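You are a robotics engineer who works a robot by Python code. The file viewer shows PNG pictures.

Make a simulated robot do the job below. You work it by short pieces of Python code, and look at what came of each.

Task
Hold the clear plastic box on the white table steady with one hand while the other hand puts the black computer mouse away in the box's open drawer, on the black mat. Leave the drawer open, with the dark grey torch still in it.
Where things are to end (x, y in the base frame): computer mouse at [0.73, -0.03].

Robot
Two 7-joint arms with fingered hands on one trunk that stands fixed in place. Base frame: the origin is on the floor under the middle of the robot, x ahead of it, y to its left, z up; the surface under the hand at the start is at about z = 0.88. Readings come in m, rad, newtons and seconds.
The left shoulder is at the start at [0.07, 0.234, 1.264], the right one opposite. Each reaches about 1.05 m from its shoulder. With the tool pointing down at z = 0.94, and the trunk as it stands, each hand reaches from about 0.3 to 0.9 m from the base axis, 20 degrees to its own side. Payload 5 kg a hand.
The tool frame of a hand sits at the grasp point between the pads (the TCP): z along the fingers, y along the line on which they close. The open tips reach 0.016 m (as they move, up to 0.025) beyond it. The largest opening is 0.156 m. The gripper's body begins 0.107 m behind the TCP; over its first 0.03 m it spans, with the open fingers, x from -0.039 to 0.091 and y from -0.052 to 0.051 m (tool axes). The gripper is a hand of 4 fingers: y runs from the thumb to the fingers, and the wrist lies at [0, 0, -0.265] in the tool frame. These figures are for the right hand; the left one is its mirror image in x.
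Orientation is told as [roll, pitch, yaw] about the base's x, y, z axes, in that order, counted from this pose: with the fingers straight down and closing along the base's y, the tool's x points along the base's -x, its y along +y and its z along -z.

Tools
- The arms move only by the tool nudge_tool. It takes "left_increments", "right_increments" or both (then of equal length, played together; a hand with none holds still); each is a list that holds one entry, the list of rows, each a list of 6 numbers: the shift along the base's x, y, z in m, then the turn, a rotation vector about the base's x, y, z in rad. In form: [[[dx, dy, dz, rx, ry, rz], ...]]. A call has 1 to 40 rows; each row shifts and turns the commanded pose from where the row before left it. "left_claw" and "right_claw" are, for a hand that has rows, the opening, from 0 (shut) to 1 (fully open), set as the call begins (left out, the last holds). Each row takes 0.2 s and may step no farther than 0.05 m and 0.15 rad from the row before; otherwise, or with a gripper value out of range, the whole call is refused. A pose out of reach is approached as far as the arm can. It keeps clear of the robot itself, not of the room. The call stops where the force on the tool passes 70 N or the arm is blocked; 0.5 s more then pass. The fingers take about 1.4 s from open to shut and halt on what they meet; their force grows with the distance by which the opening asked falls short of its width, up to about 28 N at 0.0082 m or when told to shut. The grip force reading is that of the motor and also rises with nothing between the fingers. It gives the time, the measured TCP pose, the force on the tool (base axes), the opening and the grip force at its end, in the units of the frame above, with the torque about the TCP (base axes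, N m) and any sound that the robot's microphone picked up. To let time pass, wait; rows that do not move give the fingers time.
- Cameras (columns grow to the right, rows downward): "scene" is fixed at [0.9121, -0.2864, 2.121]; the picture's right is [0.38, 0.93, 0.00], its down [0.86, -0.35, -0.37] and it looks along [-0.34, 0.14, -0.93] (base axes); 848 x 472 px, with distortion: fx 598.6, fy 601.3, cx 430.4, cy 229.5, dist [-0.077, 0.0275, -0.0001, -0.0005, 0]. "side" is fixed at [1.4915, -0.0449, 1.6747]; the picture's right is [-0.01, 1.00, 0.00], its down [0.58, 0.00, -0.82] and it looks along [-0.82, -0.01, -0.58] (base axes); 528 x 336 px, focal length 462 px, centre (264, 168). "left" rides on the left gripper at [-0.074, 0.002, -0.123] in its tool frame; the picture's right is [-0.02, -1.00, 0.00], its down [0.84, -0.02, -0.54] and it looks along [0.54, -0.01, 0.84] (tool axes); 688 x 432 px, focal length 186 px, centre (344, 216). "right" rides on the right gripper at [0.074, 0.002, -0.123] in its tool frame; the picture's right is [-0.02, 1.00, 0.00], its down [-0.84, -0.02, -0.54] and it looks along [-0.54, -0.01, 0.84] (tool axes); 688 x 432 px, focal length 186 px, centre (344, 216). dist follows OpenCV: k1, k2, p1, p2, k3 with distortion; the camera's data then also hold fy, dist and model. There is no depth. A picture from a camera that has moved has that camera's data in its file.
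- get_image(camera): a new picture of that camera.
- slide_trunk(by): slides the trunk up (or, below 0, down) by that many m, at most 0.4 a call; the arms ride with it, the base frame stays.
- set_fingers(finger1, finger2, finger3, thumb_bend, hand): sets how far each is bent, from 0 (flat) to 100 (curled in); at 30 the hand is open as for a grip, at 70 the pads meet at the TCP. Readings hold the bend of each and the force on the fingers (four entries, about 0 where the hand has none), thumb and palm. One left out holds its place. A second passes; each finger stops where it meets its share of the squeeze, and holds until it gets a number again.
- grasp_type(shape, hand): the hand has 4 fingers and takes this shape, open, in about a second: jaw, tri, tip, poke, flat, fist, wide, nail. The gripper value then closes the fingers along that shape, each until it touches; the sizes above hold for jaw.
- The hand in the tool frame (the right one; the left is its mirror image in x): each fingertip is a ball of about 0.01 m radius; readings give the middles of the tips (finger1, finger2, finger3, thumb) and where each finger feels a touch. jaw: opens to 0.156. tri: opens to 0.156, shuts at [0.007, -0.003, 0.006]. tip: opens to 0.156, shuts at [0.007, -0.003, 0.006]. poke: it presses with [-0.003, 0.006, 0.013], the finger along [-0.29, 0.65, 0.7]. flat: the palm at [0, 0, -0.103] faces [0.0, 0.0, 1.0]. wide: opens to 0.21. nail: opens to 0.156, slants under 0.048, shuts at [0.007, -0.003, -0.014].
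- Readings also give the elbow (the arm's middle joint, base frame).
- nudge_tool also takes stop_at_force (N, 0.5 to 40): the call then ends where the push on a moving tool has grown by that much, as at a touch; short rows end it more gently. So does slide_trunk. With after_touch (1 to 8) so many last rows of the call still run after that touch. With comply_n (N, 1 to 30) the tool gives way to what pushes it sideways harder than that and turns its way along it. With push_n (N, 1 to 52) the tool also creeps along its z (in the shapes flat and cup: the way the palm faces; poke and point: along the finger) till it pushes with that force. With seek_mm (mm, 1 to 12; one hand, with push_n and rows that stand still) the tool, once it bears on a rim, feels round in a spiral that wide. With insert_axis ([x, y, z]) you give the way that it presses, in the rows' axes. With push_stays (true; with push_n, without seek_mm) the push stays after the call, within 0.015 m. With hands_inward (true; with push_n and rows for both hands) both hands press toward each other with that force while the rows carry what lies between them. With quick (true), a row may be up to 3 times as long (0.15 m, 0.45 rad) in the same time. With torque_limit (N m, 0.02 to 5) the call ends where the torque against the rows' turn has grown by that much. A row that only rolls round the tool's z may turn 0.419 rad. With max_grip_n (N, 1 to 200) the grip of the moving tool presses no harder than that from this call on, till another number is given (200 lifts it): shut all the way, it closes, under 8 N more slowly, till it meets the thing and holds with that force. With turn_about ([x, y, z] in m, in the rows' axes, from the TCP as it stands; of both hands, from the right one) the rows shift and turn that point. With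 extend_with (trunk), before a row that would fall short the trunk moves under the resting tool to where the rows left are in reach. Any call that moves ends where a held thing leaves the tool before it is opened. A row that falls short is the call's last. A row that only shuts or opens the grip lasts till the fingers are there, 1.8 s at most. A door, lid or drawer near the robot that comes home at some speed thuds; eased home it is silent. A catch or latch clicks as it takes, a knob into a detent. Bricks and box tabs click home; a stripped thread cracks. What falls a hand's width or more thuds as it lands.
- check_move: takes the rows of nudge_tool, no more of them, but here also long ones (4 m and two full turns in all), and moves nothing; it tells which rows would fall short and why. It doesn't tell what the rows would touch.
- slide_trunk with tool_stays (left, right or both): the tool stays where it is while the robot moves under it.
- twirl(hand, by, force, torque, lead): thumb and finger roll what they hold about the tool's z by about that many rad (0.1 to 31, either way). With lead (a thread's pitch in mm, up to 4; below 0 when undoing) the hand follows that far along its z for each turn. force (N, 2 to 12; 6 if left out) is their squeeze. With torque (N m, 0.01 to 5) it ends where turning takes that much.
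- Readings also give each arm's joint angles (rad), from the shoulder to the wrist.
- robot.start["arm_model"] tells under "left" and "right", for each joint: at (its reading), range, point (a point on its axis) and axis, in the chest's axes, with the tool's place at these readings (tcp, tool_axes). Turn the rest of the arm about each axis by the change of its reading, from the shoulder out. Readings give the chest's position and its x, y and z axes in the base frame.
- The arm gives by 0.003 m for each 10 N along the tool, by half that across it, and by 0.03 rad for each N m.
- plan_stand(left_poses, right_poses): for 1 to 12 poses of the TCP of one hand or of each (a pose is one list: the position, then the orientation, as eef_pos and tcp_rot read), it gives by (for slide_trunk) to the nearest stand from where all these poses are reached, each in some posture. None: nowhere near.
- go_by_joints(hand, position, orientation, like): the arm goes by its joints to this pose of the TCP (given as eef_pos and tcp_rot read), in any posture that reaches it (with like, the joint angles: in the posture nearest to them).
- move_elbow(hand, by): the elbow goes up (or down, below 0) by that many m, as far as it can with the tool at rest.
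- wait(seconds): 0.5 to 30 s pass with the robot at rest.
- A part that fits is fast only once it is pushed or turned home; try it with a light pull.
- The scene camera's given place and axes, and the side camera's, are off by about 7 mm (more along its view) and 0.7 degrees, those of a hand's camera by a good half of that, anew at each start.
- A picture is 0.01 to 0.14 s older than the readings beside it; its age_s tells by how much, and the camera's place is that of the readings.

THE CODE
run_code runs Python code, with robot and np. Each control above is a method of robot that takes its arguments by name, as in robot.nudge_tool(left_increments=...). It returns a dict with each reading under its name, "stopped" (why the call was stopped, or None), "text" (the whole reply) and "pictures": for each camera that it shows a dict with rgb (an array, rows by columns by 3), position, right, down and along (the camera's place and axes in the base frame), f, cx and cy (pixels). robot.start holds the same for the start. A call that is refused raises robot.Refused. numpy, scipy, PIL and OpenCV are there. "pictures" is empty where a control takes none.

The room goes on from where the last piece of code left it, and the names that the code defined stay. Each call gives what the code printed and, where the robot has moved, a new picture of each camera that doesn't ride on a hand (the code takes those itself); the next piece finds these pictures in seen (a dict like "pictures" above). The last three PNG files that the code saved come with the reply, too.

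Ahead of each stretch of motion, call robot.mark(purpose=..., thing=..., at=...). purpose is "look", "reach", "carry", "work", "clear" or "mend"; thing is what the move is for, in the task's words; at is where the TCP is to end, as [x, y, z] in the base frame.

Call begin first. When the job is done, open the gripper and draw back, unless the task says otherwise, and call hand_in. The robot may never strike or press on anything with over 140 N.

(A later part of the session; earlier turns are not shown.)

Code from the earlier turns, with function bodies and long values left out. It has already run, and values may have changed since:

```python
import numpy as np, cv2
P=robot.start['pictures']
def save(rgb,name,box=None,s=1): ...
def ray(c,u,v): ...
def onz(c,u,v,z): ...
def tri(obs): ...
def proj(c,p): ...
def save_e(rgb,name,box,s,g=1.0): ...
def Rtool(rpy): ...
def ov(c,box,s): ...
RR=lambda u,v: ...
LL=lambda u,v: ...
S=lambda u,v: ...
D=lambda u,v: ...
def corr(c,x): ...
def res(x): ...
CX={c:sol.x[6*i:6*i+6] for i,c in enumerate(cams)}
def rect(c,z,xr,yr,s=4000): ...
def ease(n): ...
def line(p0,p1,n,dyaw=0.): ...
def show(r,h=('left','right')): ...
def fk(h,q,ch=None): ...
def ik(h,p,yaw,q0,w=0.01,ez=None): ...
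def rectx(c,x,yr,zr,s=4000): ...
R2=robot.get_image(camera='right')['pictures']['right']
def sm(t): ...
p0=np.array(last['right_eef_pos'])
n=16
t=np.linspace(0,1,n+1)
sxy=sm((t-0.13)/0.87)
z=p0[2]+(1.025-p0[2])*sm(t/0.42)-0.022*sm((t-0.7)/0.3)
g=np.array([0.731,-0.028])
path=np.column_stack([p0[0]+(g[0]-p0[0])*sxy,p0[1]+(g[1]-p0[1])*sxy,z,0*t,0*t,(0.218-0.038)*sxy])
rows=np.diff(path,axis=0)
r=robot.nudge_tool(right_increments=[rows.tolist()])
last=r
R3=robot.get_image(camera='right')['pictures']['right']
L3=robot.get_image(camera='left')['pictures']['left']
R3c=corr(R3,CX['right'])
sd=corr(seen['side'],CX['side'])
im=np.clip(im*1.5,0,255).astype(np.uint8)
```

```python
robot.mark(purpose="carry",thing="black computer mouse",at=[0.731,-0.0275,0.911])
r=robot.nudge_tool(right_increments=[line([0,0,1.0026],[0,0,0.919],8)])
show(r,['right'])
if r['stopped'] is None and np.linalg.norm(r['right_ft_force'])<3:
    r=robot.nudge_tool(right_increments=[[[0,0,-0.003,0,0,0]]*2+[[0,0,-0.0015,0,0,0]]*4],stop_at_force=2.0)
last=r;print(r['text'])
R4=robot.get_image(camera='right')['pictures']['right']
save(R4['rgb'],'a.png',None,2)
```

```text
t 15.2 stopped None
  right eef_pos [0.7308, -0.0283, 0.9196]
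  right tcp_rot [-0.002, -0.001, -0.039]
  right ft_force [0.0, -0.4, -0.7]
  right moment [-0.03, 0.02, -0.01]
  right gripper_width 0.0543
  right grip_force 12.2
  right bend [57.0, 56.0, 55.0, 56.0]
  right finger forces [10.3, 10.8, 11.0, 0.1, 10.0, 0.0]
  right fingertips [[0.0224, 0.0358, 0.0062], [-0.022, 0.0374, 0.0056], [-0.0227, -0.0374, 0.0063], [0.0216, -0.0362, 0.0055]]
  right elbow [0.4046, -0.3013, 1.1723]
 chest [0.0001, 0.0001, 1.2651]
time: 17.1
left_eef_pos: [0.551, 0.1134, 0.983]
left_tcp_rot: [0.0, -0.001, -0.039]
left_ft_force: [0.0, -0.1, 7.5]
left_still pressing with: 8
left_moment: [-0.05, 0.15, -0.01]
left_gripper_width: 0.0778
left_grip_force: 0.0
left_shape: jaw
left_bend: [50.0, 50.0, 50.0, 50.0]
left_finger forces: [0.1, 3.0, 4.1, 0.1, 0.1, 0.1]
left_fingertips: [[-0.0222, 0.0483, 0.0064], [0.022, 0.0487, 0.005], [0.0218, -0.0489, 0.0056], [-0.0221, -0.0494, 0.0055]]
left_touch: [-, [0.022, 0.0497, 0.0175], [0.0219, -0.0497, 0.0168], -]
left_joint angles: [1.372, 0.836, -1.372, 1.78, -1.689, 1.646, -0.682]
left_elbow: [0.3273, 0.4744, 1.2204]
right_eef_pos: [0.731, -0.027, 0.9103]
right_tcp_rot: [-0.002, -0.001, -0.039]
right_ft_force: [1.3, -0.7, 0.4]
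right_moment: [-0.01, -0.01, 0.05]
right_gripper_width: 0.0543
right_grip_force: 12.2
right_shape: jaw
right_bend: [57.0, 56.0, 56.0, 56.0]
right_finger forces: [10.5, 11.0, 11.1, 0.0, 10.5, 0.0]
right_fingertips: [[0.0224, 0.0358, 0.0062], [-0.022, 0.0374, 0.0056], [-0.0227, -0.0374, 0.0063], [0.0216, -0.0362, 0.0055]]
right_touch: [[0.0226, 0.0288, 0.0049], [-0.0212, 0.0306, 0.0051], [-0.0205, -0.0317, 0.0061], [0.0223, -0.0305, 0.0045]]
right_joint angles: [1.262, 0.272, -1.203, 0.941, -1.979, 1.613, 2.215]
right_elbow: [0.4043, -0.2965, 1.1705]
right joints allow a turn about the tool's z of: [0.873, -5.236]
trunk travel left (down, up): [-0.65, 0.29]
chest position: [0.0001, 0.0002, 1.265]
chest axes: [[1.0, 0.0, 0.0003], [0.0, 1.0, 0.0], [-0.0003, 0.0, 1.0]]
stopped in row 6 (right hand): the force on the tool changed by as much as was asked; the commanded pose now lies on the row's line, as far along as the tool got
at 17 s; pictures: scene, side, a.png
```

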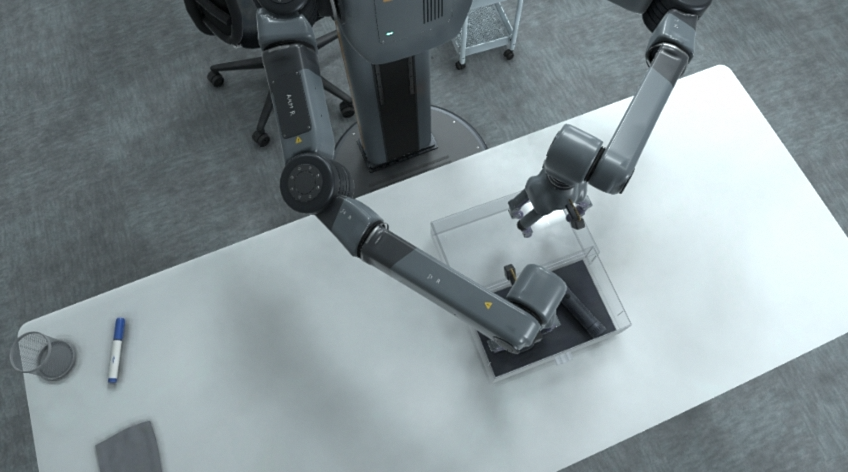

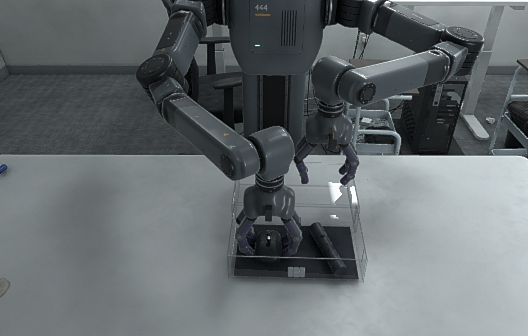

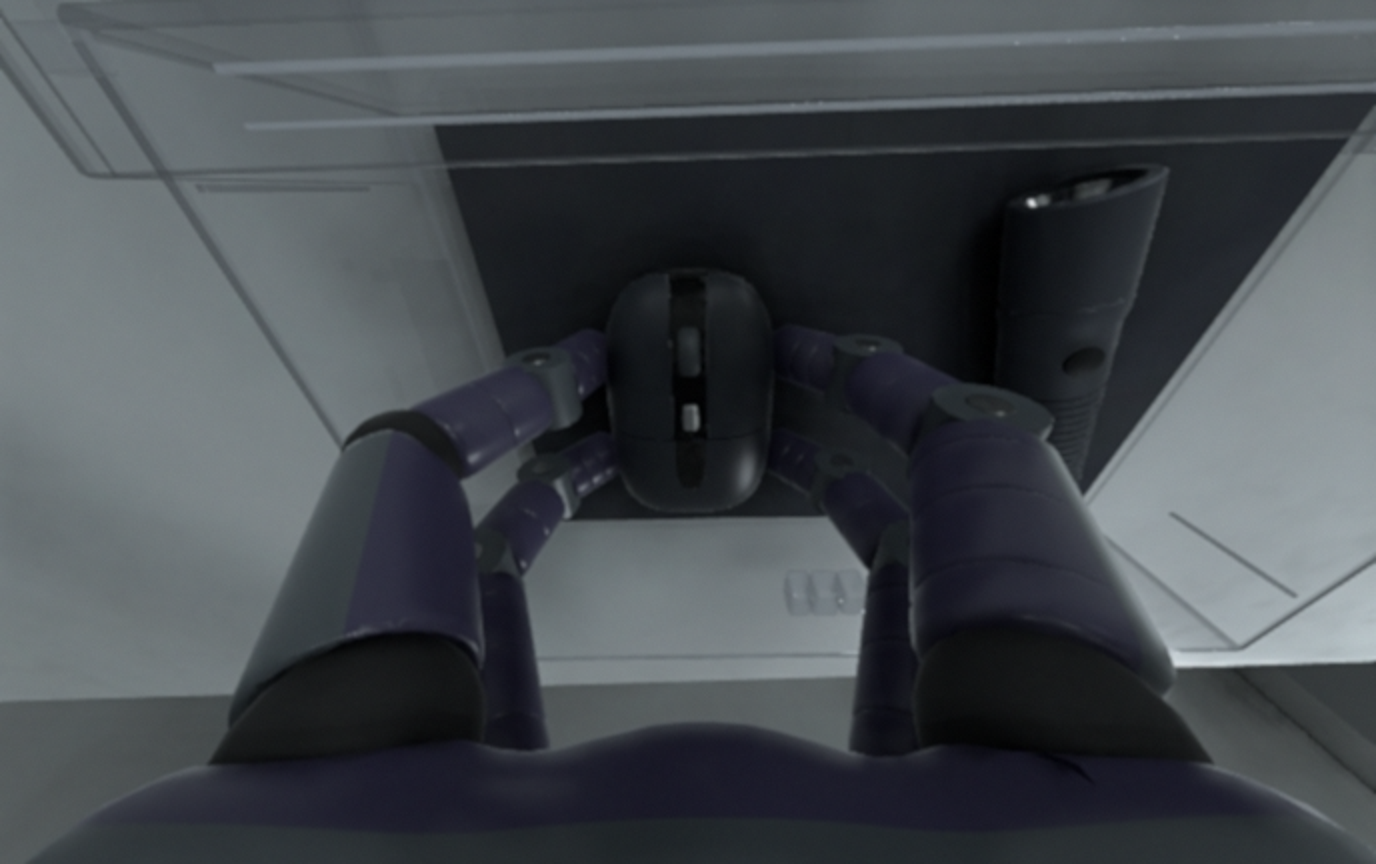

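```python
robot.mark(purpose="clear",thing="black computer mouse",at=[0.66,-0.16,1.09])
r=robot.nudge_tool(right_increments=[[[0]*6]],right_claw=0.455)
show(r,['right'])
ok=r['stopped'] is None and max(r['right_finger forces'])<1.0 and r['right_gripper_width']>0.064
if ok:
    p0=np.array(r['right_eef_pos']);n=12;t=np.linspace(0,1,n+1)
    sxy=sm((t-0.45)/0.55);z=p0[2]+(1.09-p0[2])*sm(t/0.85)
    g=np.array([0.66,-0.16])
    path=np.column_stack([p0[0]+(g[0]-p0[0])*sxy,p0[1]+(g[1]-p0[1])*sxy,z,0*t,0*t,0*t])
    rows=np.diff(path,axis=0);print(path[:,:3],np.linalg.norm(rows[:,:3],axis=1).max())
    r=robot.nudge_tool(right_increments=[rows.tolist()])
last=r;print(r['text'])
R5=robot.get_image(camera='right')['pictures']['right']
save(R5['rgb'],'a.png',None,2)
```

```text
t 18.4 stopped None
  right eef_pos [0.7309, -0.0269, 0.9103]
  right tcp_rot [-0.002, -0.001, -0.039]
  right ft_force [0.8, 0.4, -0.4]
  right moment [0.04, 0.0, -0.01]
  right gripper_width 0.0708
  right grip_force 0.0
  right bend [52.0, 52.0, 52.0, 52.0]
  right finger forces [0.0, 0.0, 0.1, 0.1, 0.0, 0.0]
  right fingertips [[0.021, 0.0446, 0.0063], [-0.0217, 0.0441, 0.0056], [-0.0214, -0.0452, 0.006], [0.0219, -0.0452, 0.0058]]
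  right elbow [0.4025, -0.3004, 1.1711]
 chest [0.0, 0.0002, 1.2651]
[[ 0.7309 -0.0269  0.9103]
 [ 0.7309 -0.0269  0.9145]
 [ 0.7309 -0.0269  0.9268]
 [ 0.7309 -0.0269  0.946 ]
 [ 0.7309 -0.0269  0.9703]
 [ 0.7309 -0.0269  0.9974]
 [ 0.7295 -0.0296  1.0247]
 [ 0.7211 -0.0453  1.0498]
 [ 0.707  -0.0717  1.0702]
 [ 0.6904 -0.1029  1.0839]
 [ 0.6749 -0.1321  1.0898]
 [ 0.6639 -0.1526  1.09  ]
 [ 0.66   -0.16    1.09  ]] 0.03798162526061348
time: 21.2
left_eef_pos: [0.5509, 0.1139, 0.983]
left_tcp_rot: [0.0, -0.001, -0.039]
left_ft_force: [-0.7, -0.6, 8.8]
left_still pressing with: 8
left_moment: [-0.08, 0.25, 0.02]
left_gripper_width: 0.0777
left_grip_force: 0.0
left_shape: jaw
left_bend: [50.0, 50.0, 50.0, 50.0]
left_finger forces: [0.0, 4.1, 5.0, 0.0, 0.0, 0.0]
left_fingertips: [[-0.0222, 0.0483, 0.0064], [0.0223, 0.0479, 0.0064], [0.0218, -0.0489, 0.0056], [-0.0221, -0.0494, 0.0055]]
left_touch: [-, [0.0221, 0.049, 0.0177], [0.0222, -0.0501, 0.0166], -]
left_joint angles: [1.374, 0.838, -1.368, 1.782, -1.688, 1.649, -0.682]
left_elbow: [0.3267, 0.474, 1.218]
right_eef_pos: [0.6603, -0.1609, 1.0887]
right_tcp_rot: [-0.001, -0.002, -0.041]
right_ft_force: [0.6, -0.4, 0.5]
right_moment: [0.02, -0.01, 0.0]
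right_gripper_width: 0.0708
right_grip_force: 0.1
right_shape: jaw
right_bend: [52.0, 52.0, 52.0, 52.0]
right_finger forces: [0.0, 0.0, 0.0, 0.0, 0.1, 0.0]
right_fingertips: [[0.021, 0.0446, 0.0063], [-0.0217, 0.0441, 0.0056], [-0.0214, -0.0452, 0.006], [0.0219, -0.0452, 0.0058]]
right_joint angles: [1.452, 0.7, -1.185, 1.391, -1.723, 1.854, 2.264]
right_elbow: [0.3576, -0.4365, 1.2403]
right joints allow a turn about the tool's z of: [0.698, -5.236]
trunk travel left (down, up): [-0.65, 0.29]
chest position: [-0.0008, -0.0004, 1.2615]
chest axes: [[1.0, 0.0, 0.0003], [0.0, 1.0, 0.0], [-0.0003, 0.0, 1.0]]
at 21 s; pictures: scene, side, a.png
```

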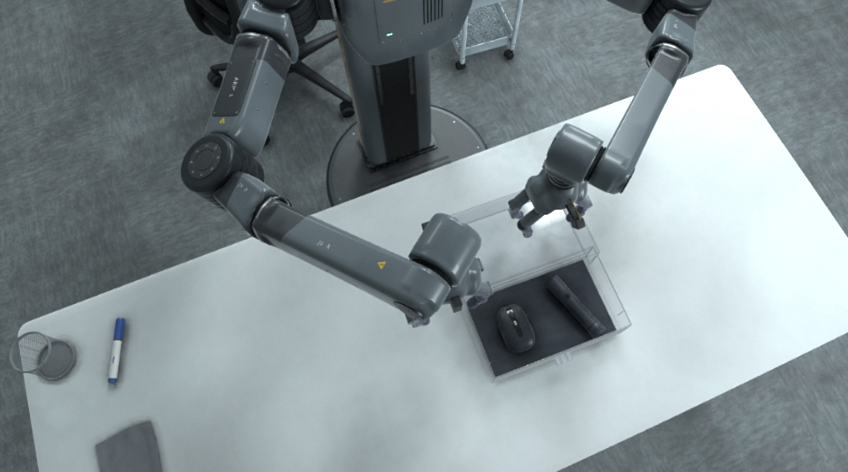

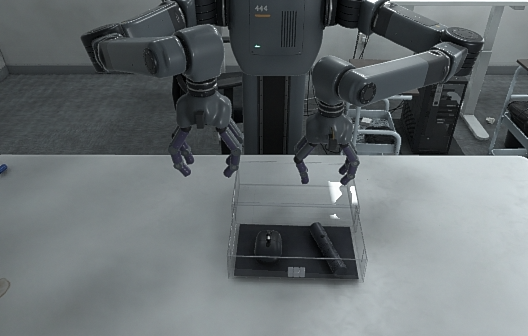

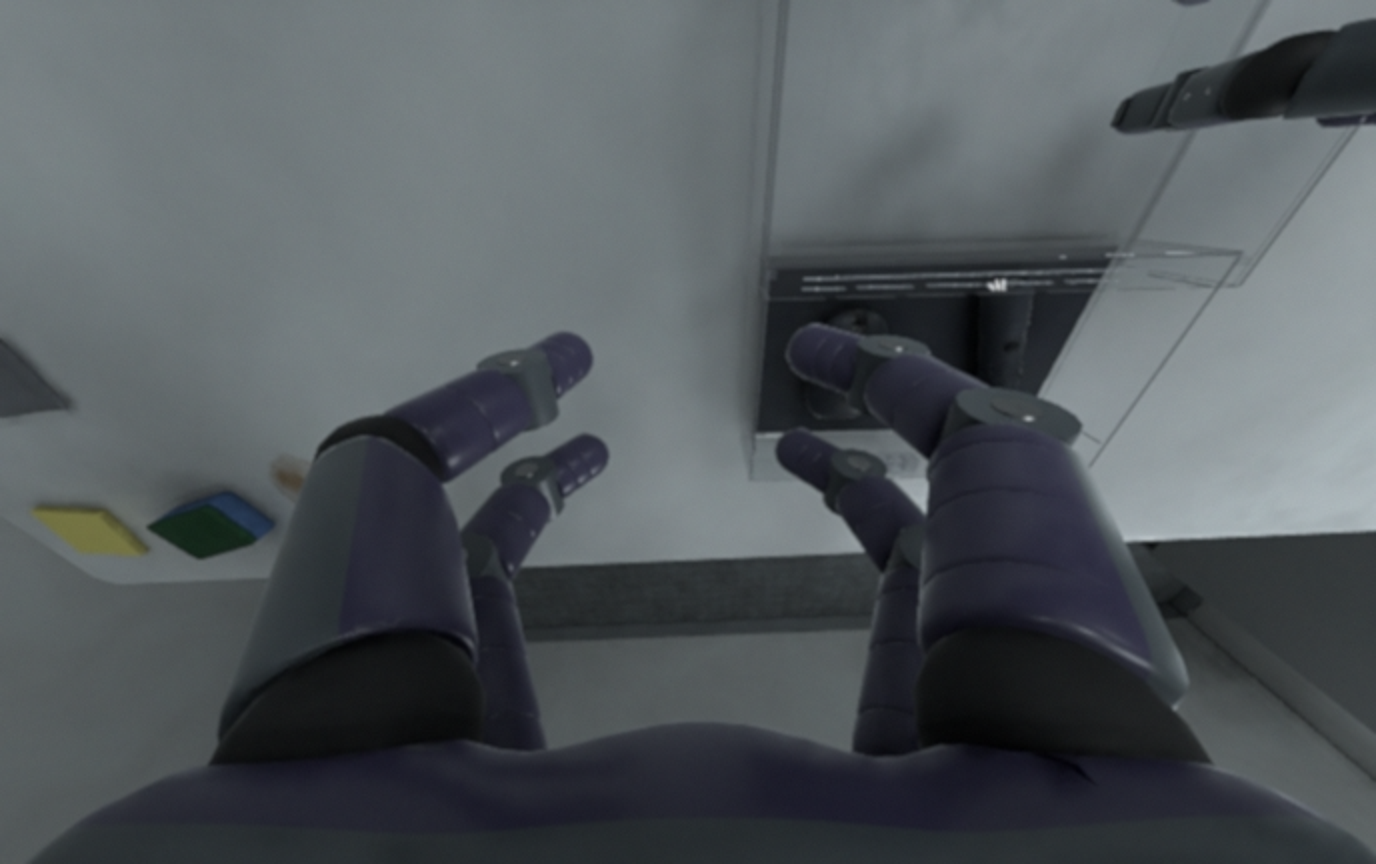

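```python
sc=corr(seen['scene'],CX['scene'])
im=rect(sc,0.905,(0.62,0.84),(-0.14,0.21),3000).copy()
im=(255*(im/255.)**0.6).astype(np.uint8)
cv2.drawMarker(im,(int((-0.03+.14)*3000),int((0.73-.62)*3000)),(255,0,0),cv2.MARKER_CROSS,30,1)
save(im,'a.png')
robot.mark(purpose="clear",thing="clear plastic box",at=[0.54,0.17,1.12])
r=robot.nudge_tool(left_increments=[[[0,0,0.008,0,0,0],[0,0,0.017,0,0,0]]])
r=robot.nudge_tool(left_increments=[line(r['left_eef_pos'],[0.54,0.17,1.12],6)],right_increments=[line(r['right_eef_pos'],[0.60,-0.22,1.12],6)],left_claw=1.0,right_claw=1.0)
last=r;show(r)
sc2=robot.get_image(camera='scene')['pictures']['scene']
a=np.hstack([P['scene']['rgb'][170:400,410:650],sc2['rgb'][170:400,410:650]])
save(a,'b.png',None,3)
```

```text
t 23.5 stopped None
  left eef_pos [0.5393, 0.1719, 1.1183]
  left tcp_rot [-0.004, 0.002, -0.038]
  left ft_force [0.7, -0.2, -0.1]
  left moment [0.03, 0.03, -0.02]
  left gripper_width 0.1553
  left grip_force 0.1
  left bend [30.0, 30.0, 30.0, 30.0]
  left finger forces [0.1, 0.0, 0.0, 0.0, 0.0, 0.1]
  left fingertips [[-0.0212, 0.0881, 0.0052], [0.0221, 0.0873, 0.0061], [0.0218, -0.0874, 0.0054], [-0.0217, -0.0869, 0.0058]]
  left elbow [0.299, 0.4971, 1.2586]
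  right eef_pos [0.6009, -0.2208, 1.119]
  right tcp_rot [-0.001, -0.002, -0.041]
  right ft_force [-0.2, 0.0, -0.4]
  right moment [-0.01, 0.02, -0.04]
  right gripper_width 0.1561
  right grip_force 0.1
  right bend [30.0, 30.0, 30.0, 30.0]
  right finger forces [0.0, 0.1, 0.0, 0.0, 0.0, 0.0]
  right fingertips [[0.021, 0.0877, 0.0066], [-0.0219, 0.0885, 0.0068], [-0.0221, -0.0874, 0.0069], [0.0223, -0.0882, 0.0066]]
  right elbow [0.3057, -0.4963, 1.2559]
 chest [0.0017, -0.0004, 1.2608]
at 24 s; pictures: scene, side, a.png, b.png
```

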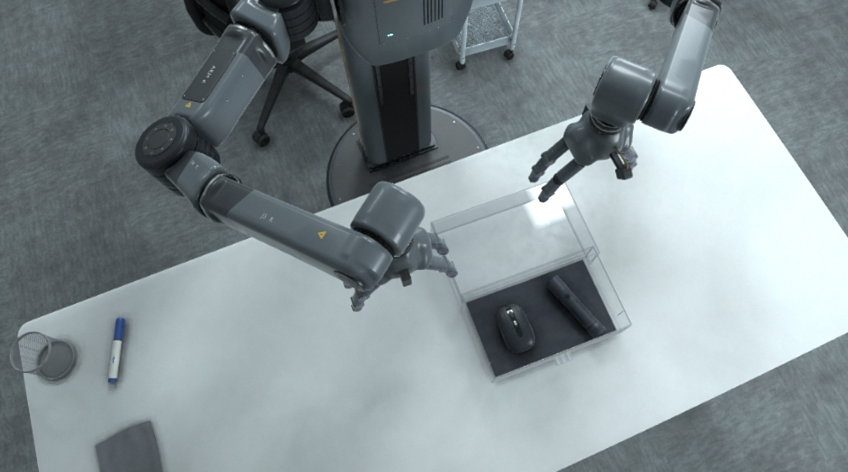

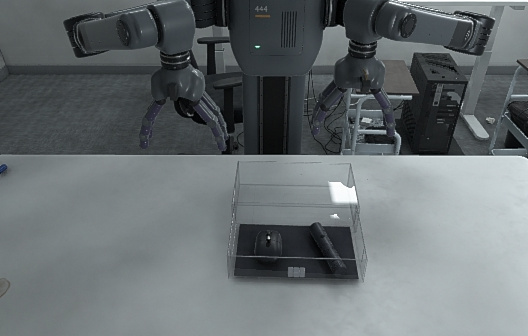

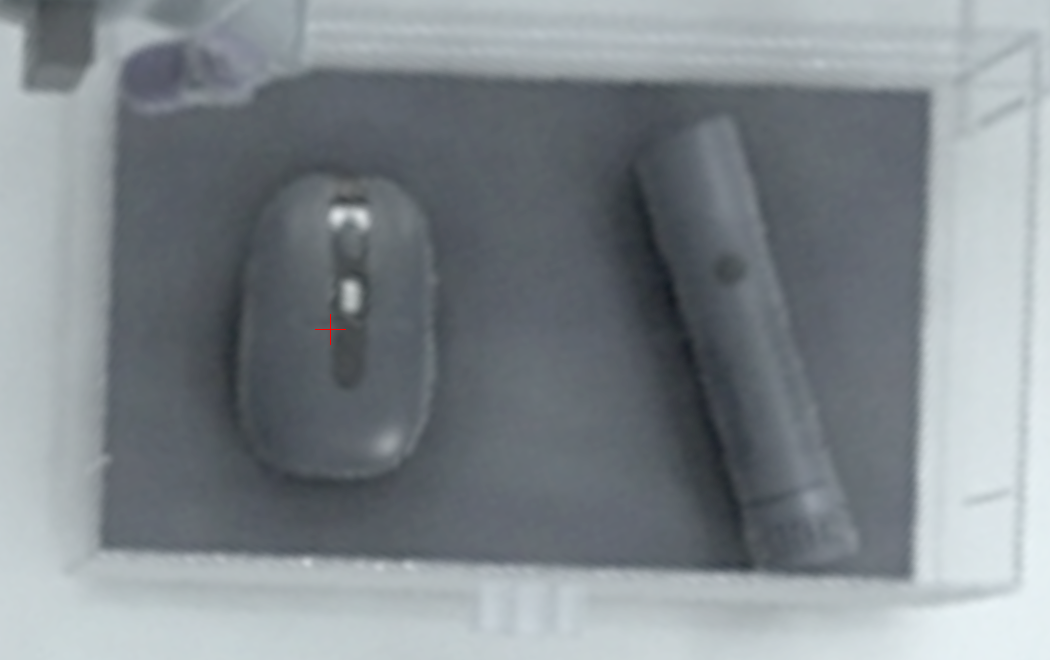

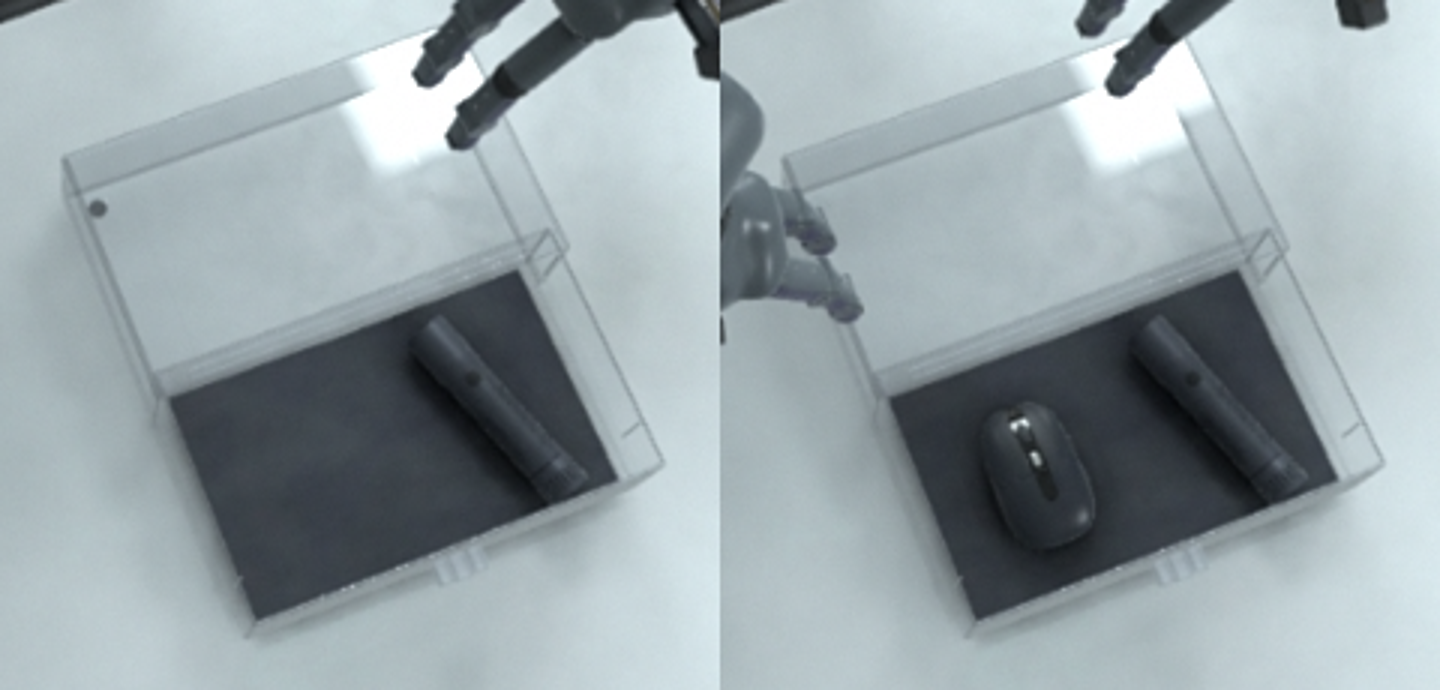

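Request:
hand_in()

```text
Handed in.
```

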